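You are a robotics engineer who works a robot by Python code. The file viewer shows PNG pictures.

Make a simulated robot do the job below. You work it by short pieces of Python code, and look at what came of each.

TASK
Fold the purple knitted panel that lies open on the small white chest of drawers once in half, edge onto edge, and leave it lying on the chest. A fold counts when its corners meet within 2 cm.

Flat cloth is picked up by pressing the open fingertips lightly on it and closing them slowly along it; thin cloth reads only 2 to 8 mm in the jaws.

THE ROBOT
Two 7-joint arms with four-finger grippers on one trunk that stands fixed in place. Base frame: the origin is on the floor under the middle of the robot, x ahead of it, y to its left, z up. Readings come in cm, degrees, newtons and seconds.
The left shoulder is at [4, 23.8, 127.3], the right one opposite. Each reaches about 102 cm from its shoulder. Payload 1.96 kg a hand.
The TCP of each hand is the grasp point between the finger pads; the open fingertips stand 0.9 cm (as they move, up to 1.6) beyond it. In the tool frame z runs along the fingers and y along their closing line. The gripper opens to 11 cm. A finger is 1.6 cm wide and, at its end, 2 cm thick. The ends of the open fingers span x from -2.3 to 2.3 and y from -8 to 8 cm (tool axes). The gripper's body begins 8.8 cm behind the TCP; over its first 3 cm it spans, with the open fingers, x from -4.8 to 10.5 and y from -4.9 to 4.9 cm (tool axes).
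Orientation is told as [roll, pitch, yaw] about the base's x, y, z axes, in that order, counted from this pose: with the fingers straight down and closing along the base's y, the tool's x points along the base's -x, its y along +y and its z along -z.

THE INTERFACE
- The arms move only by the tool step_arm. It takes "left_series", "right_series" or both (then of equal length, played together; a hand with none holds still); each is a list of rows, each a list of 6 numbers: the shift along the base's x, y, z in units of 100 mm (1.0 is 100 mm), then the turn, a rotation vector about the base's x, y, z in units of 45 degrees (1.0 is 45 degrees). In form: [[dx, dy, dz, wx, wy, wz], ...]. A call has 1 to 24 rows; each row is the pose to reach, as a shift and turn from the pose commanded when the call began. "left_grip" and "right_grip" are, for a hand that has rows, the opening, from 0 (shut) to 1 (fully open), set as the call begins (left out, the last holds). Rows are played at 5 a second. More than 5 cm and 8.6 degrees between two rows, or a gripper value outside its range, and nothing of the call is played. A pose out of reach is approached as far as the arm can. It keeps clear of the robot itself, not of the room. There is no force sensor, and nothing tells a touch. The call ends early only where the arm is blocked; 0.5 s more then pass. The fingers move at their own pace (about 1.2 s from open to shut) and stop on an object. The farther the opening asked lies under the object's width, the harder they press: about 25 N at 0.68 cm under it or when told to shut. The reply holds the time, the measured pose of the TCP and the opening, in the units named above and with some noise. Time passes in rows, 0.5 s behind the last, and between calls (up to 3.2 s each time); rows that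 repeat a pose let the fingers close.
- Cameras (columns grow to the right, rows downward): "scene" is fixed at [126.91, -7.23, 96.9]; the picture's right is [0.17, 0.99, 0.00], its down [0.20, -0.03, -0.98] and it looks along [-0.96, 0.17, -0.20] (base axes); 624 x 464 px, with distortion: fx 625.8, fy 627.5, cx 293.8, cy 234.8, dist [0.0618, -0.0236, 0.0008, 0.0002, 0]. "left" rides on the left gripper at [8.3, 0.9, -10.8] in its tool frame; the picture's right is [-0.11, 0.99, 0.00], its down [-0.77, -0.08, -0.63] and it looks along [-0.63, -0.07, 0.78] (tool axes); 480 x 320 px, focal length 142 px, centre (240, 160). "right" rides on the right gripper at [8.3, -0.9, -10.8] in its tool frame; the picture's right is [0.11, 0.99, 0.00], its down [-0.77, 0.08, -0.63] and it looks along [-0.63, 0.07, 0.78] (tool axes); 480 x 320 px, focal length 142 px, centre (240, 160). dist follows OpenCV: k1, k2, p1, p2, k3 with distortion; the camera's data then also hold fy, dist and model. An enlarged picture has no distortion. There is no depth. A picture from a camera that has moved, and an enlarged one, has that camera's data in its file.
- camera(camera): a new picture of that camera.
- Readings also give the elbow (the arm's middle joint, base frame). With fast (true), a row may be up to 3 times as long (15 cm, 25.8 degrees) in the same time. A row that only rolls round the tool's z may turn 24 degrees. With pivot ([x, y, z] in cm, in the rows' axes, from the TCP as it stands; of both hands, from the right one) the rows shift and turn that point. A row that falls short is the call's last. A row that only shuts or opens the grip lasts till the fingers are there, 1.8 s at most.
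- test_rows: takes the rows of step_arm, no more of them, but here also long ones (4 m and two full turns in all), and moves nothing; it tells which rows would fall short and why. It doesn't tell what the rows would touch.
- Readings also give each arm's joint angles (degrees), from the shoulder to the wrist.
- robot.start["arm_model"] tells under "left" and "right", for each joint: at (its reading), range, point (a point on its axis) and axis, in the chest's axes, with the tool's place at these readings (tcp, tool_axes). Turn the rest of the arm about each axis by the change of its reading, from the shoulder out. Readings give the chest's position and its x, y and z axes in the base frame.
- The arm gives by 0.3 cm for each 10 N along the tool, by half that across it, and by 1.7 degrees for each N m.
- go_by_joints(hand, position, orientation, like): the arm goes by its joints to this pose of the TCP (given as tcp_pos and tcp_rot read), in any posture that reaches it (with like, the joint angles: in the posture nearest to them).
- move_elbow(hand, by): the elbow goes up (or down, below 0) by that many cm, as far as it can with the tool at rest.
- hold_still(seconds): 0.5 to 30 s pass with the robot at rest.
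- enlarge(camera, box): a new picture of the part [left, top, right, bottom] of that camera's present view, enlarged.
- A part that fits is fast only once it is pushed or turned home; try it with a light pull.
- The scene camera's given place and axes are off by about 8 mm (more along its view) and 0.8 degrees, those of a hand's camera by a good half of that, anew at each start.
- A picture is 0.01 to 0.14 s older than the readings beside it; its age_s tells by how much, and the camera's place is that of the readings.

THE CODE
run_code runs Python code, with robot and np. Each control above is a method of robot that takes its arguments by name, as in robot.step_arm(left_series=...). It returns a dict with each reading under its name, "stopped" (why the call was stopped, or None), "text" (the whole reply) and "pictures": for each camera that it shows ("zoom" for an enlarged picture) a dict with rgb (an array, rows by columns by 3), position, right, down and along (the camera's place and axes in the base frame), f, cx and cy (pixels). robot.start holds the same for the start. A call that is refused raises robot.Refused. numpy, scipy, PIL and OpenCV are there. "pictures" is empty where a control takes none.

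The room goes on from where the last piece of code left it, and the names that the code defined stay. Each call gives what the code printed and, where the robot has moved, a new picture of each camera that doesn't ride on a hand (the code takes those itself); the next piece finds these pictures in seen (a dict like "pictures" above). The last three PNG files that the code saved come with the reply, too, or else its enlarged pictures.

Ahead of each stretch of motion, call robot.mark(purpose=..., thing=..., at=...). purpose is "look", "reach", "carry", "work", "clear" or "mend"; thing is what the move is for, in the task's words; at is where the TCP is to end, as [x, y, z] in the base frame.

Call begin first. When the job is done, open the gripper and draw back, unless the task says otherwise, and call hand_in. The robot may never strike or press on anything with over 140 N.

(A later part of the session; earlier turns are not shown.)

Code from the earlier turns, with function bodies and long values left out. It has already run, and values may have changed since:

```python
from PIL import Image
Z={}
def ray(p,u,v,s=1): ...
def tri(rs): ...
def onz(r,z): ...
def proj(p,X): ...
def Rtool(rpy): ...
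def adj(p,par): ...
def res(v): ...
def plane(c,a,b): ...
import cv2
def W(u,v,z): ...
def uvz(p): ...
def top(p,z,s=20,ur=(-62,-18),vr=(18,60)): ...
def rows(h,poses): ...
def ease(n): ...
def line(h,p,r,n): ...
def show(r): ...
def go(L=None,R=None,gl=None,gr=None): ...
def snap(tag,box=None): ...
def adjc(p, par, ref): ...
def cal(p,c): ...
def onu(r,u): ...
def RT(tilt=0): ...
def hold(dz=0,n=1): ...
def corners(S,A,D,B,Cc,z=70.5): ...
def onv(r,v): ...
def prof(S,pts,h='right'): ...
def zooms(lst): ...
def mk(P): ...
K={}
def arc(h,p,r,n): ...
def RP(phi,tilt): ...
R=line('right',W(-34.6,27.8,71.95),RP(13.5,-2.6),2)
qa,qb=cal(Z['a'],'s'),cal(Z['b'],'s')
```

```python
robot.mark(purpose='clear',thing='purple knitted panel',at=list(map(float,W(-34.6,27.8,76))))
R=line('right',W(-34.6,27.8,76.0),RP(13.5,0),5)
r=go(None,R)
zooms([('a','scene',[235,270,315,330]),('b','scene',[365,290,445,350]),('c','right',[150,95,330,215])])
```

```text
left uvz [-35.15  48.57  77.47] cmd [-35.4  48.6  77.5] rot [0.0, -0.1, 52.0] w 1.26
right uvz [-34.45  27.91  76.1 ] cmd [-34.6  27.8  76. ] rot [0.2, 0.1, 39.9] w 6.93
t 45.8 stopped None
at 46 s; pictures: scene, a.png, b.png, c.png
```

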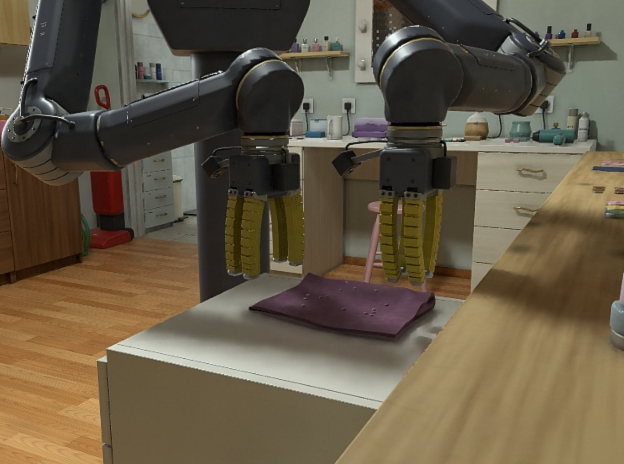

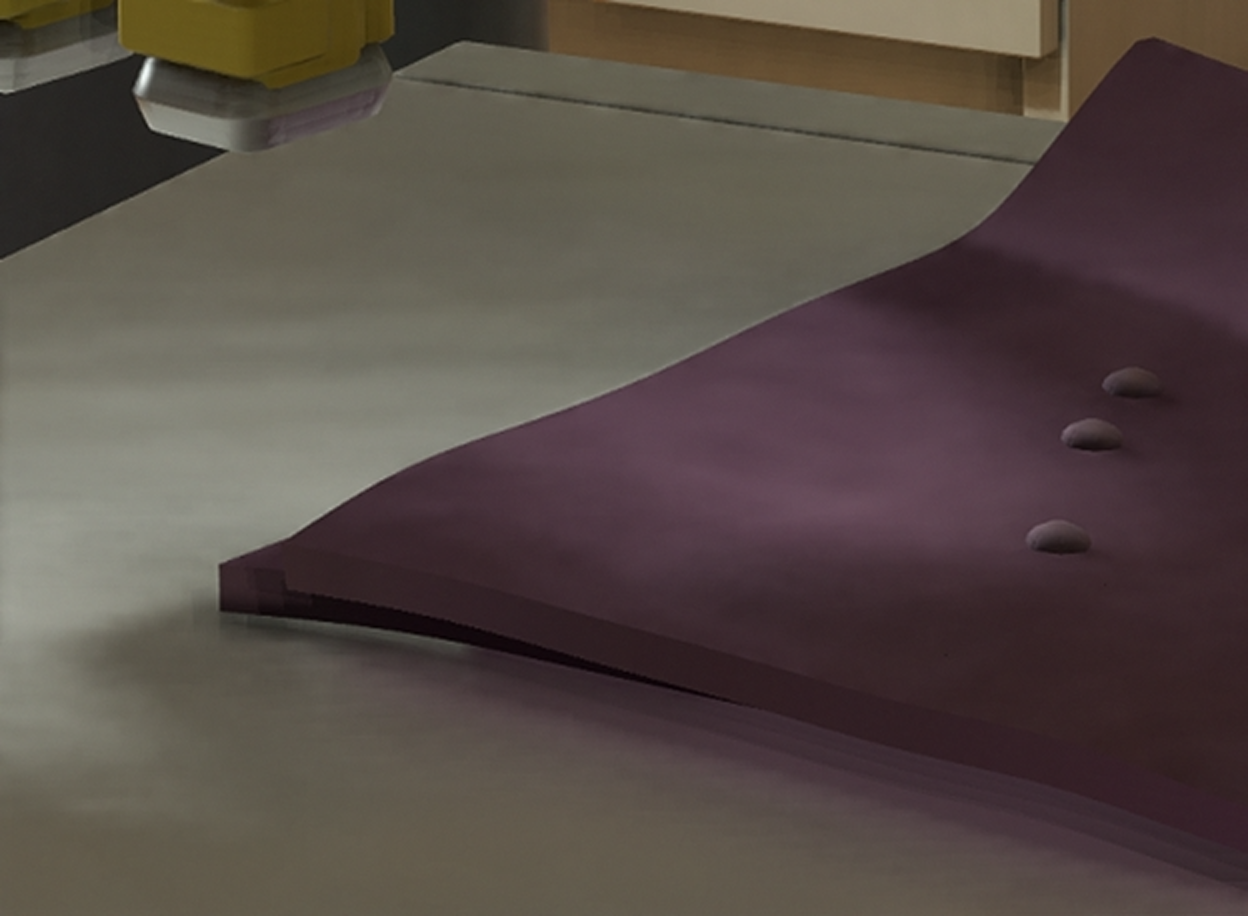

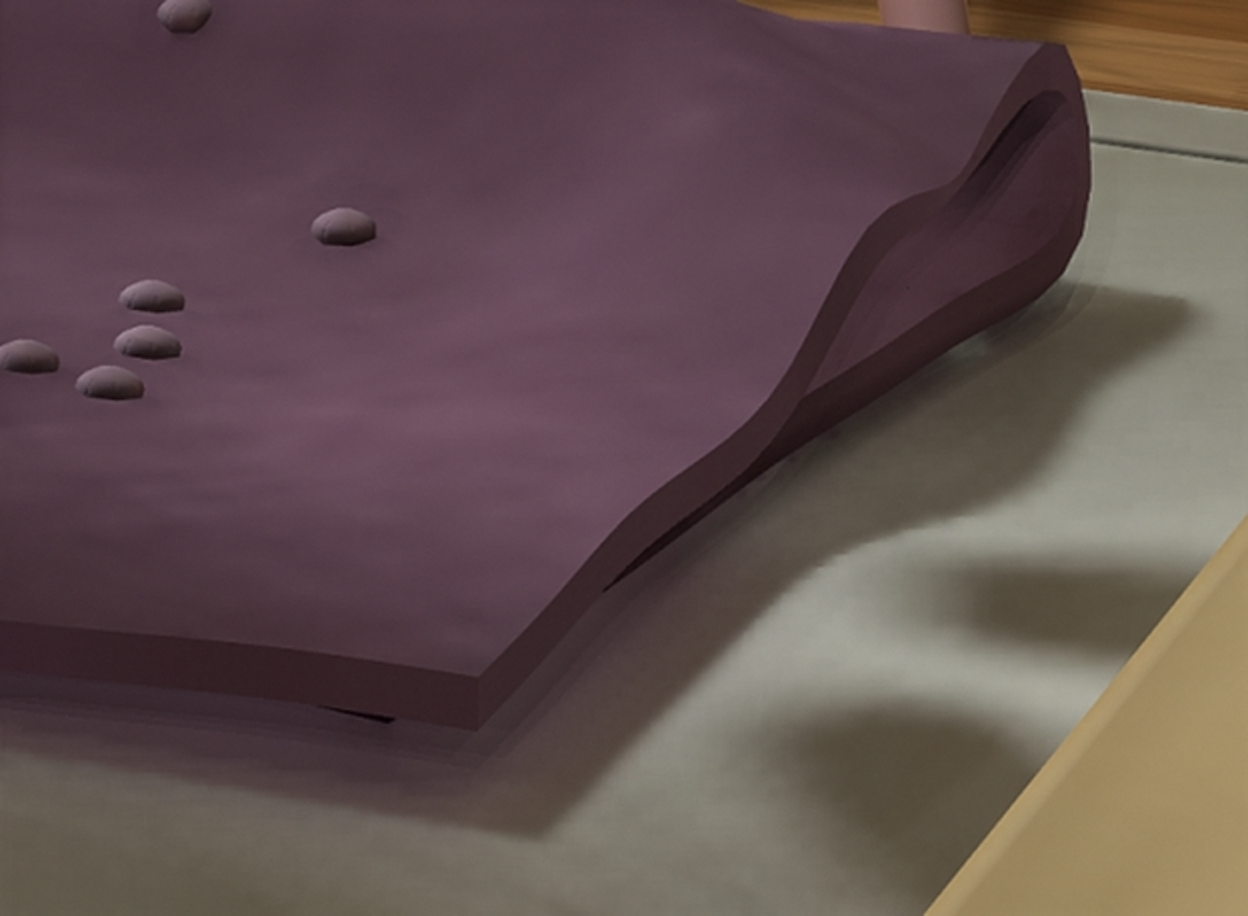

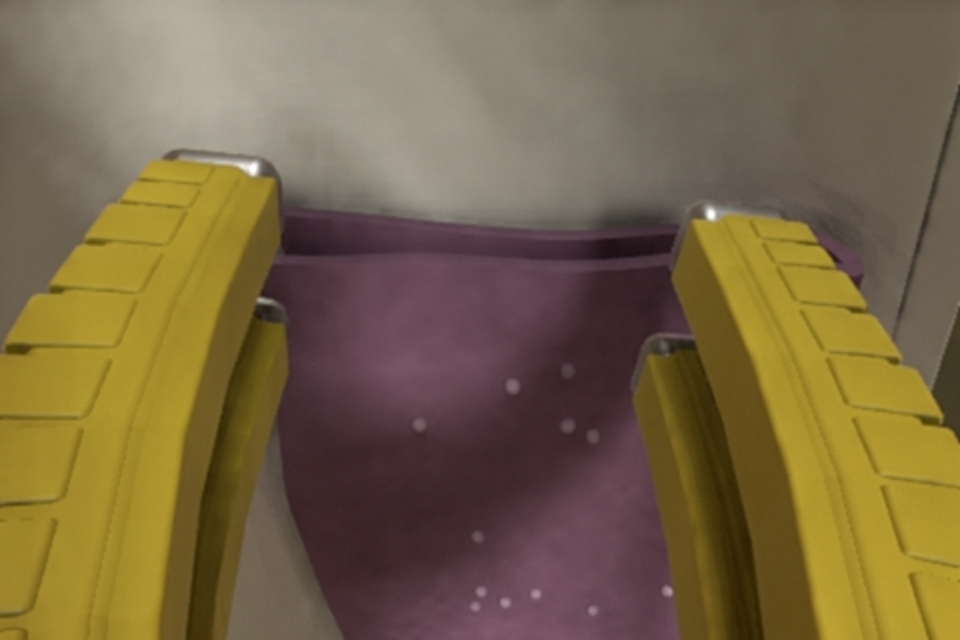

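```python
qa,qb=cal(Z['a'],'s'),cal(Z['b'],'s')
D=onz(ray(qa,219,565,2),70.52)
for z in(71.0,71.05,71.1,71.15):
    A=onz(ray(qa,284,543,2),z); print(uvz(A),uvz(D),np.linalg.norm(A-D))
B,Cc=onz(ray(qb,477,730,2),70.62),onz(ray(qb,389,724,2),70.1); print(uvz(B),uvz(Cc),np.linalg.norm(B-Cc))
im=Z['a']['rgb'][220:340,80:260].astype(float); im=np.clip(im*2.5,0,255).astype('u1')
Image.fromarray(cv2.resize(im,None,fx=6,fy=6,interpolation=cv2.INTER_CUBIC)).save('aa.png')
```

```text
[-40.07  28.97  71.  ] [-39.62  28.02  70.52] 1.157693434608281
[-40.2   29.05  71.05] [-39.62  28.02  70.52] 1.2966324859659908
[-40.33  29.13  71.1 ] [-39.62  28.02  70.52] 1.4397250277281761
[-40.46  29.21  71.15] [-39.62  28.02  70.52] 1.585847137636194
[-41.55  49.11  70.62] [-40.45  48.04  70.1 ] 1.614391510927289
at 46 s; pictures: aa.png
```

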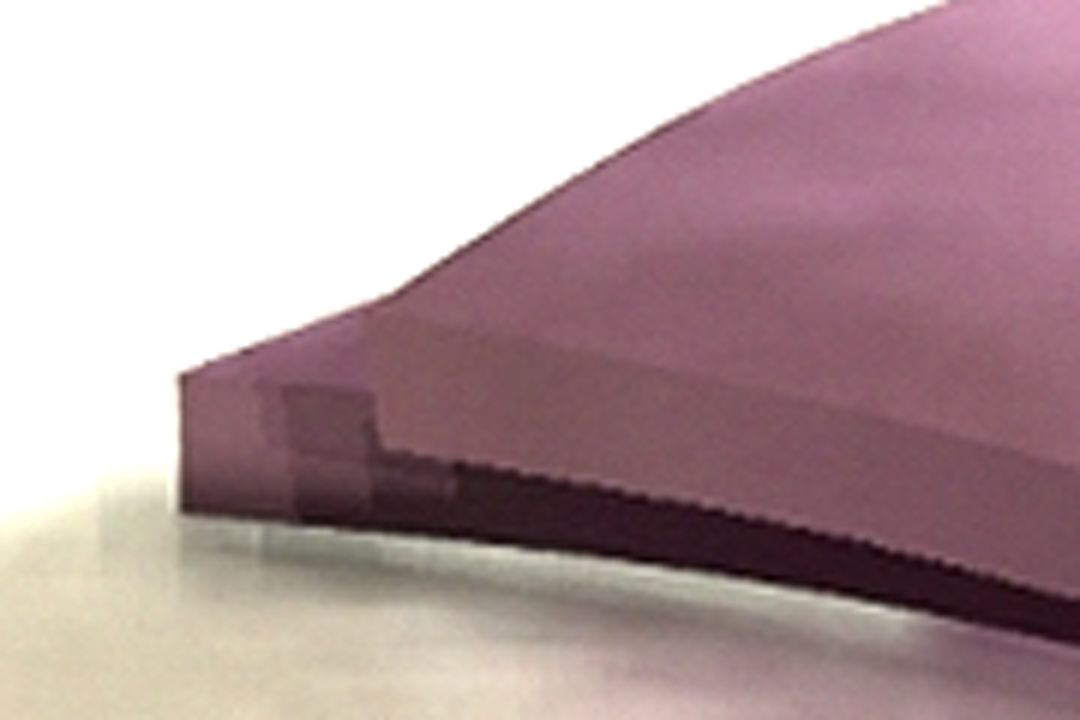

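```python
qc=cal(Z['c'],'r')
now=[];old=[]
for uv,suv,ouv in[((419,425),(1058,536),(1068,557)),((512,386),(1091,434),(1095,454)),((567,371),(1132,382),(1132,401))]:
    x,e=tri([ray(qc,*uv,2),ray(qa,*suv,2)]); o=onz(ray(qa,*ouv,2),71.1); now.append(uvz(x));old.append(uvz(o)); print(uvz(x),np.array(e),uvz(o))
print('upper side edge',[uvz(onz(ray(qc,*uv,2),71.1)) for uv in[(274,264),(320,265),(400,262),(560,271)]])
print('lower side edge',[uvz(onz(ray(qc,*uv,2),70.52)) for uv in[(284,218),(340,221),(420,230),(560,238)]])
print('upper end edge',[uvz(onz(ray(qc,*uv,2),71.1)) for uv in[(277,420),(287,495),(312,560)]])
for z in(71.0,71.1,71.2): print(uvz(onz(ray(qa,281,544,2),z)))
```

```text
[-36.97  34.86  71.03] [0.02 0.02] [-37.59  35.29  71.1 ]
[-34.16  33.76  70.98] [0.03 0.03] [-34.93  34.21  71.1 ]
[-32.62  33.41  70.98] [0.03 0.03] [-33.4   33.82  71.1 ]
upper side edge [array([-39.48,  28.96,  71.1 ]), array([-38.39,  29.13,  71.1 ]), array([-36.46,  29.29,  71.1 ]), array([-32.65,  30.04,  71.1 ])]
lower side edge [array([-39.09,  28.08,  70.52]), array([-37.78,  28.32,  70.52]), array([-35.92,  28.81,  70.52]), array([-32.57,  29.46,  70.52])]
upper end edge [array([-40.93,  34.05,  71.1 ]), array([-41.56,  37.24,  71.1 ]), array([-41.67,  40.62,  71.1 ])]
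[-40.11  28.96  71.  ]
[-40.37  29.12  71.1 ]
[-40.62  29.28  71.2 ]
at 46 s; pictures: none, as the robot has not moved
```

```python
L=line('left',W(-37,50.5,88),RT(0),8);R=line('right',W(-38,28.5,86),RP(13.5,0),8)
t=robot.test_rows(left_series=rows('left',L),right_series=rows('right',R))['text'];print(t)
if t.startswith('every row'):
    robot.mark(purpose='clear',thing='purple knitted panel',at=list(map(float,R[-1][0])))
    r=go(L,R,1,1)
    zooms([('a','scene',[235,270,315,330]),('c','right',[190,70,310,150]),('e','scene',[230,240,450,370])])
```

```text
every row is in reach
left uvz [-36.9   50.54  88.04] cmd [-37.   50.5  88. ] rot [0.1, -0.1, 52.0] w 11.02
right uvz [-37.98  28.57  86.18] cmd [-38.   28.5  86. ] rot [0.1, 0.0, 39.9] w 10.96
t 47.7 stopped None
at 48 s; pictures: scene, a.png, c.png, e.png
```

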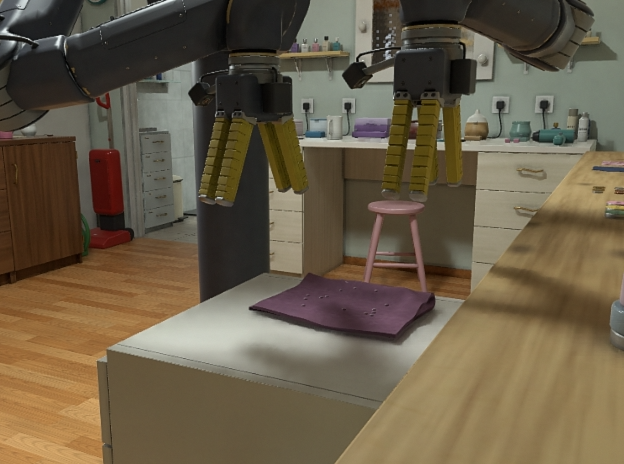

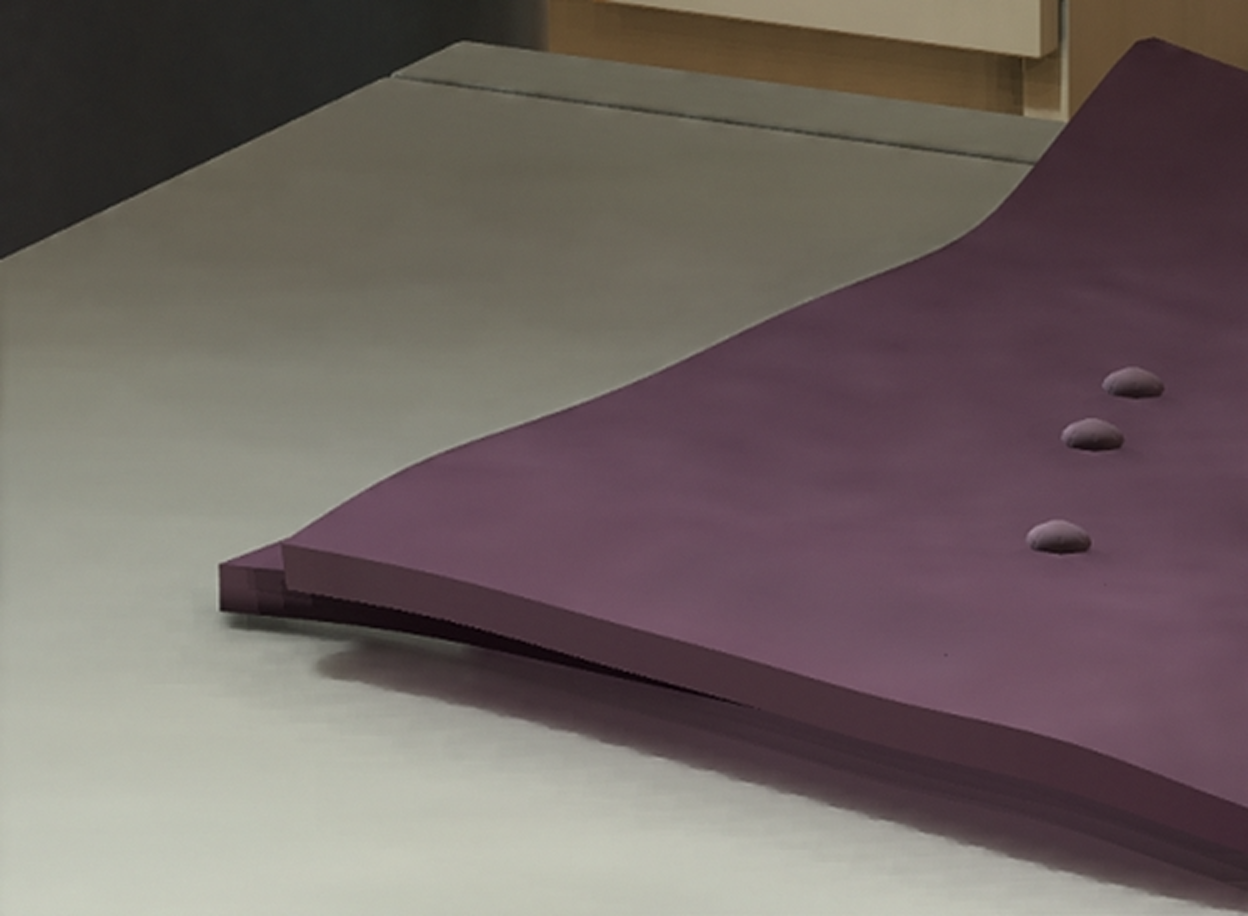

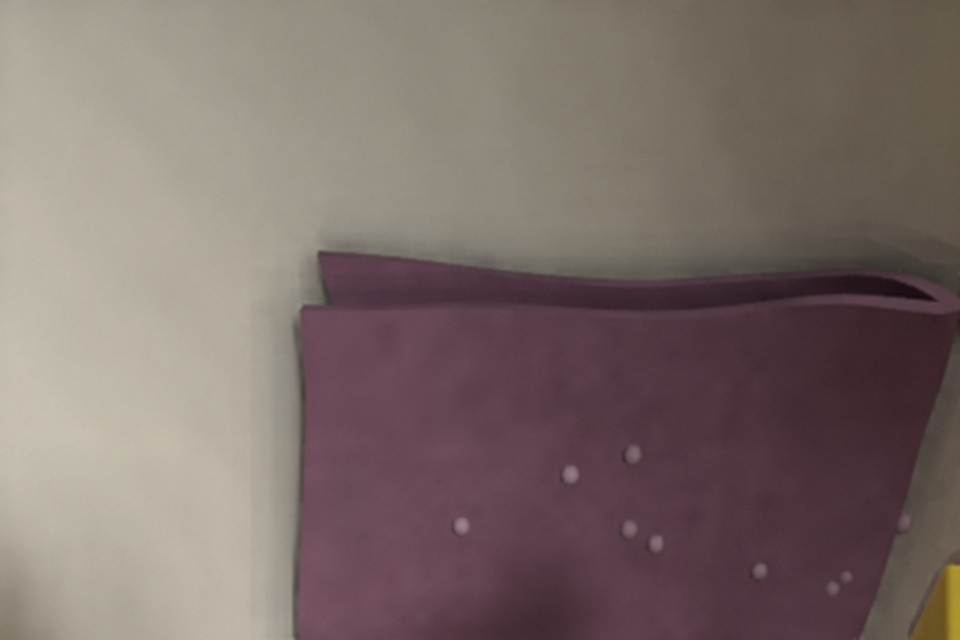

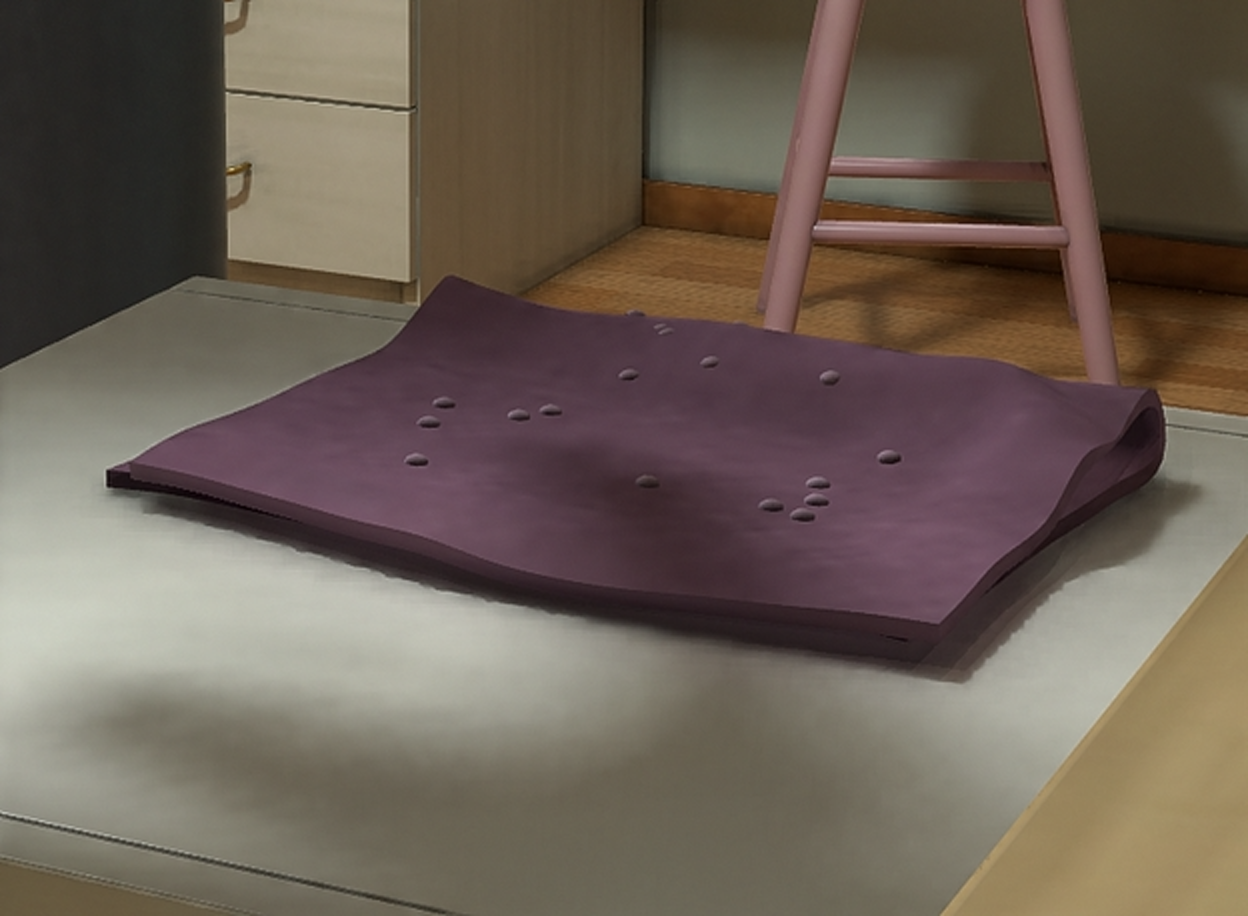

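```python
qa,qc=cal(Z['a'],'s'),cal(Z['c'],'r')
for k,uv,suv in[('Atop',(301,309),(281,544)),('Dtop',(318,254),(219,565))]:
    x,e=tri([ray(qc,*uv,2),ray(qa,*suv,2)]); K[k]=x; print(k,uvz(x),np.array(e))
d=uvz(K['Atop'])-uvz(K['Dtop']); print(d,np.linalg.norm(d),'worst case',np.linalg.norm(d-[0.85,0,0]))
zooms([('b','scene',[365,290,445,350]),('d','left',[160,20,340,140])])
```

```text
Atop [-40.21  29.07  71.05] [0.04 0.04]
Dtop [-39.67  28.09  70.55] [0.03 0.03]
[-0.53  0.97  0.5 ] 1.2169793117920464 worst case 1.763206828639395
at 48 s; pictures: b.png, d.png
```

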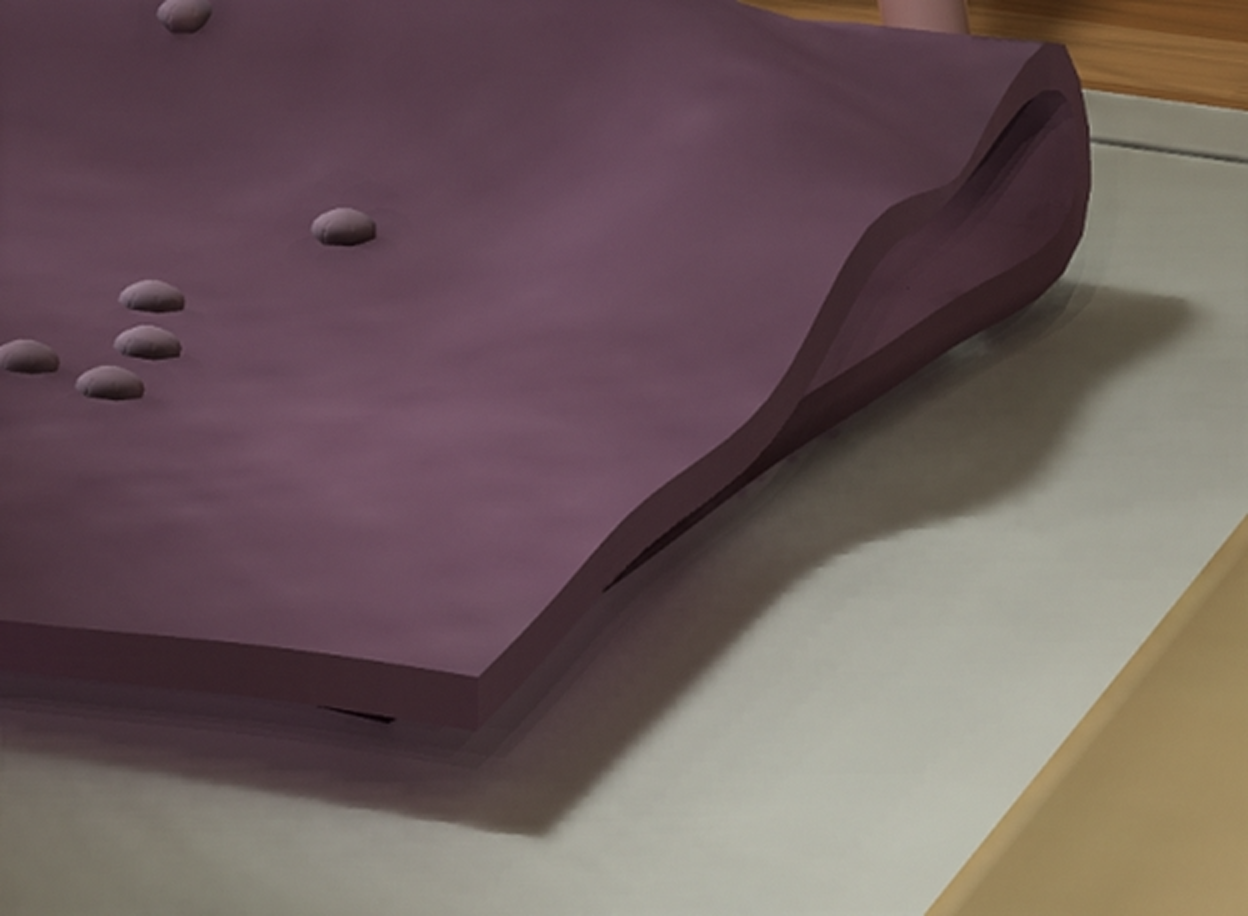

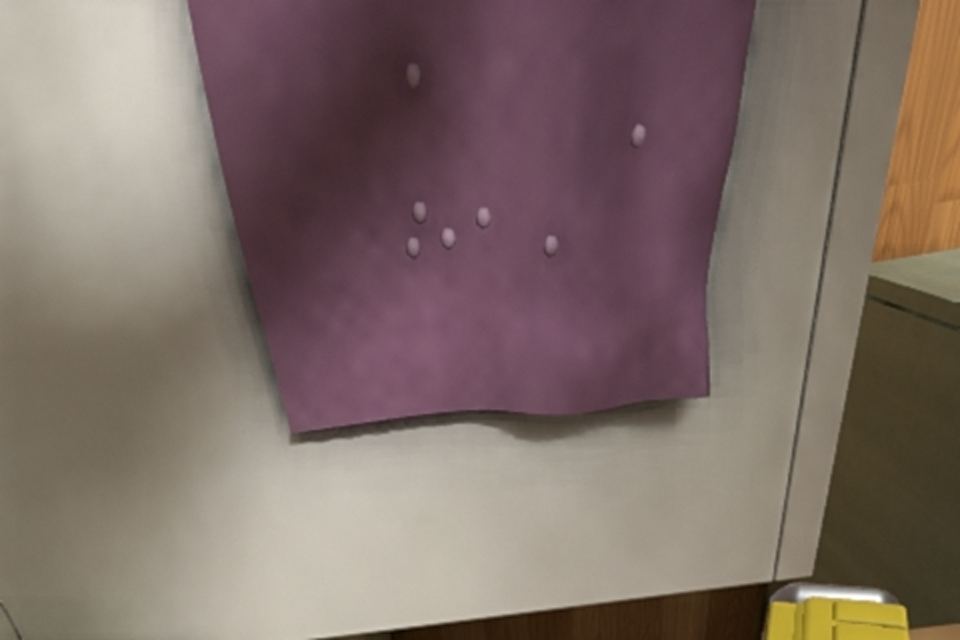

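Request:
hand_in()

```text
Handed in.
```

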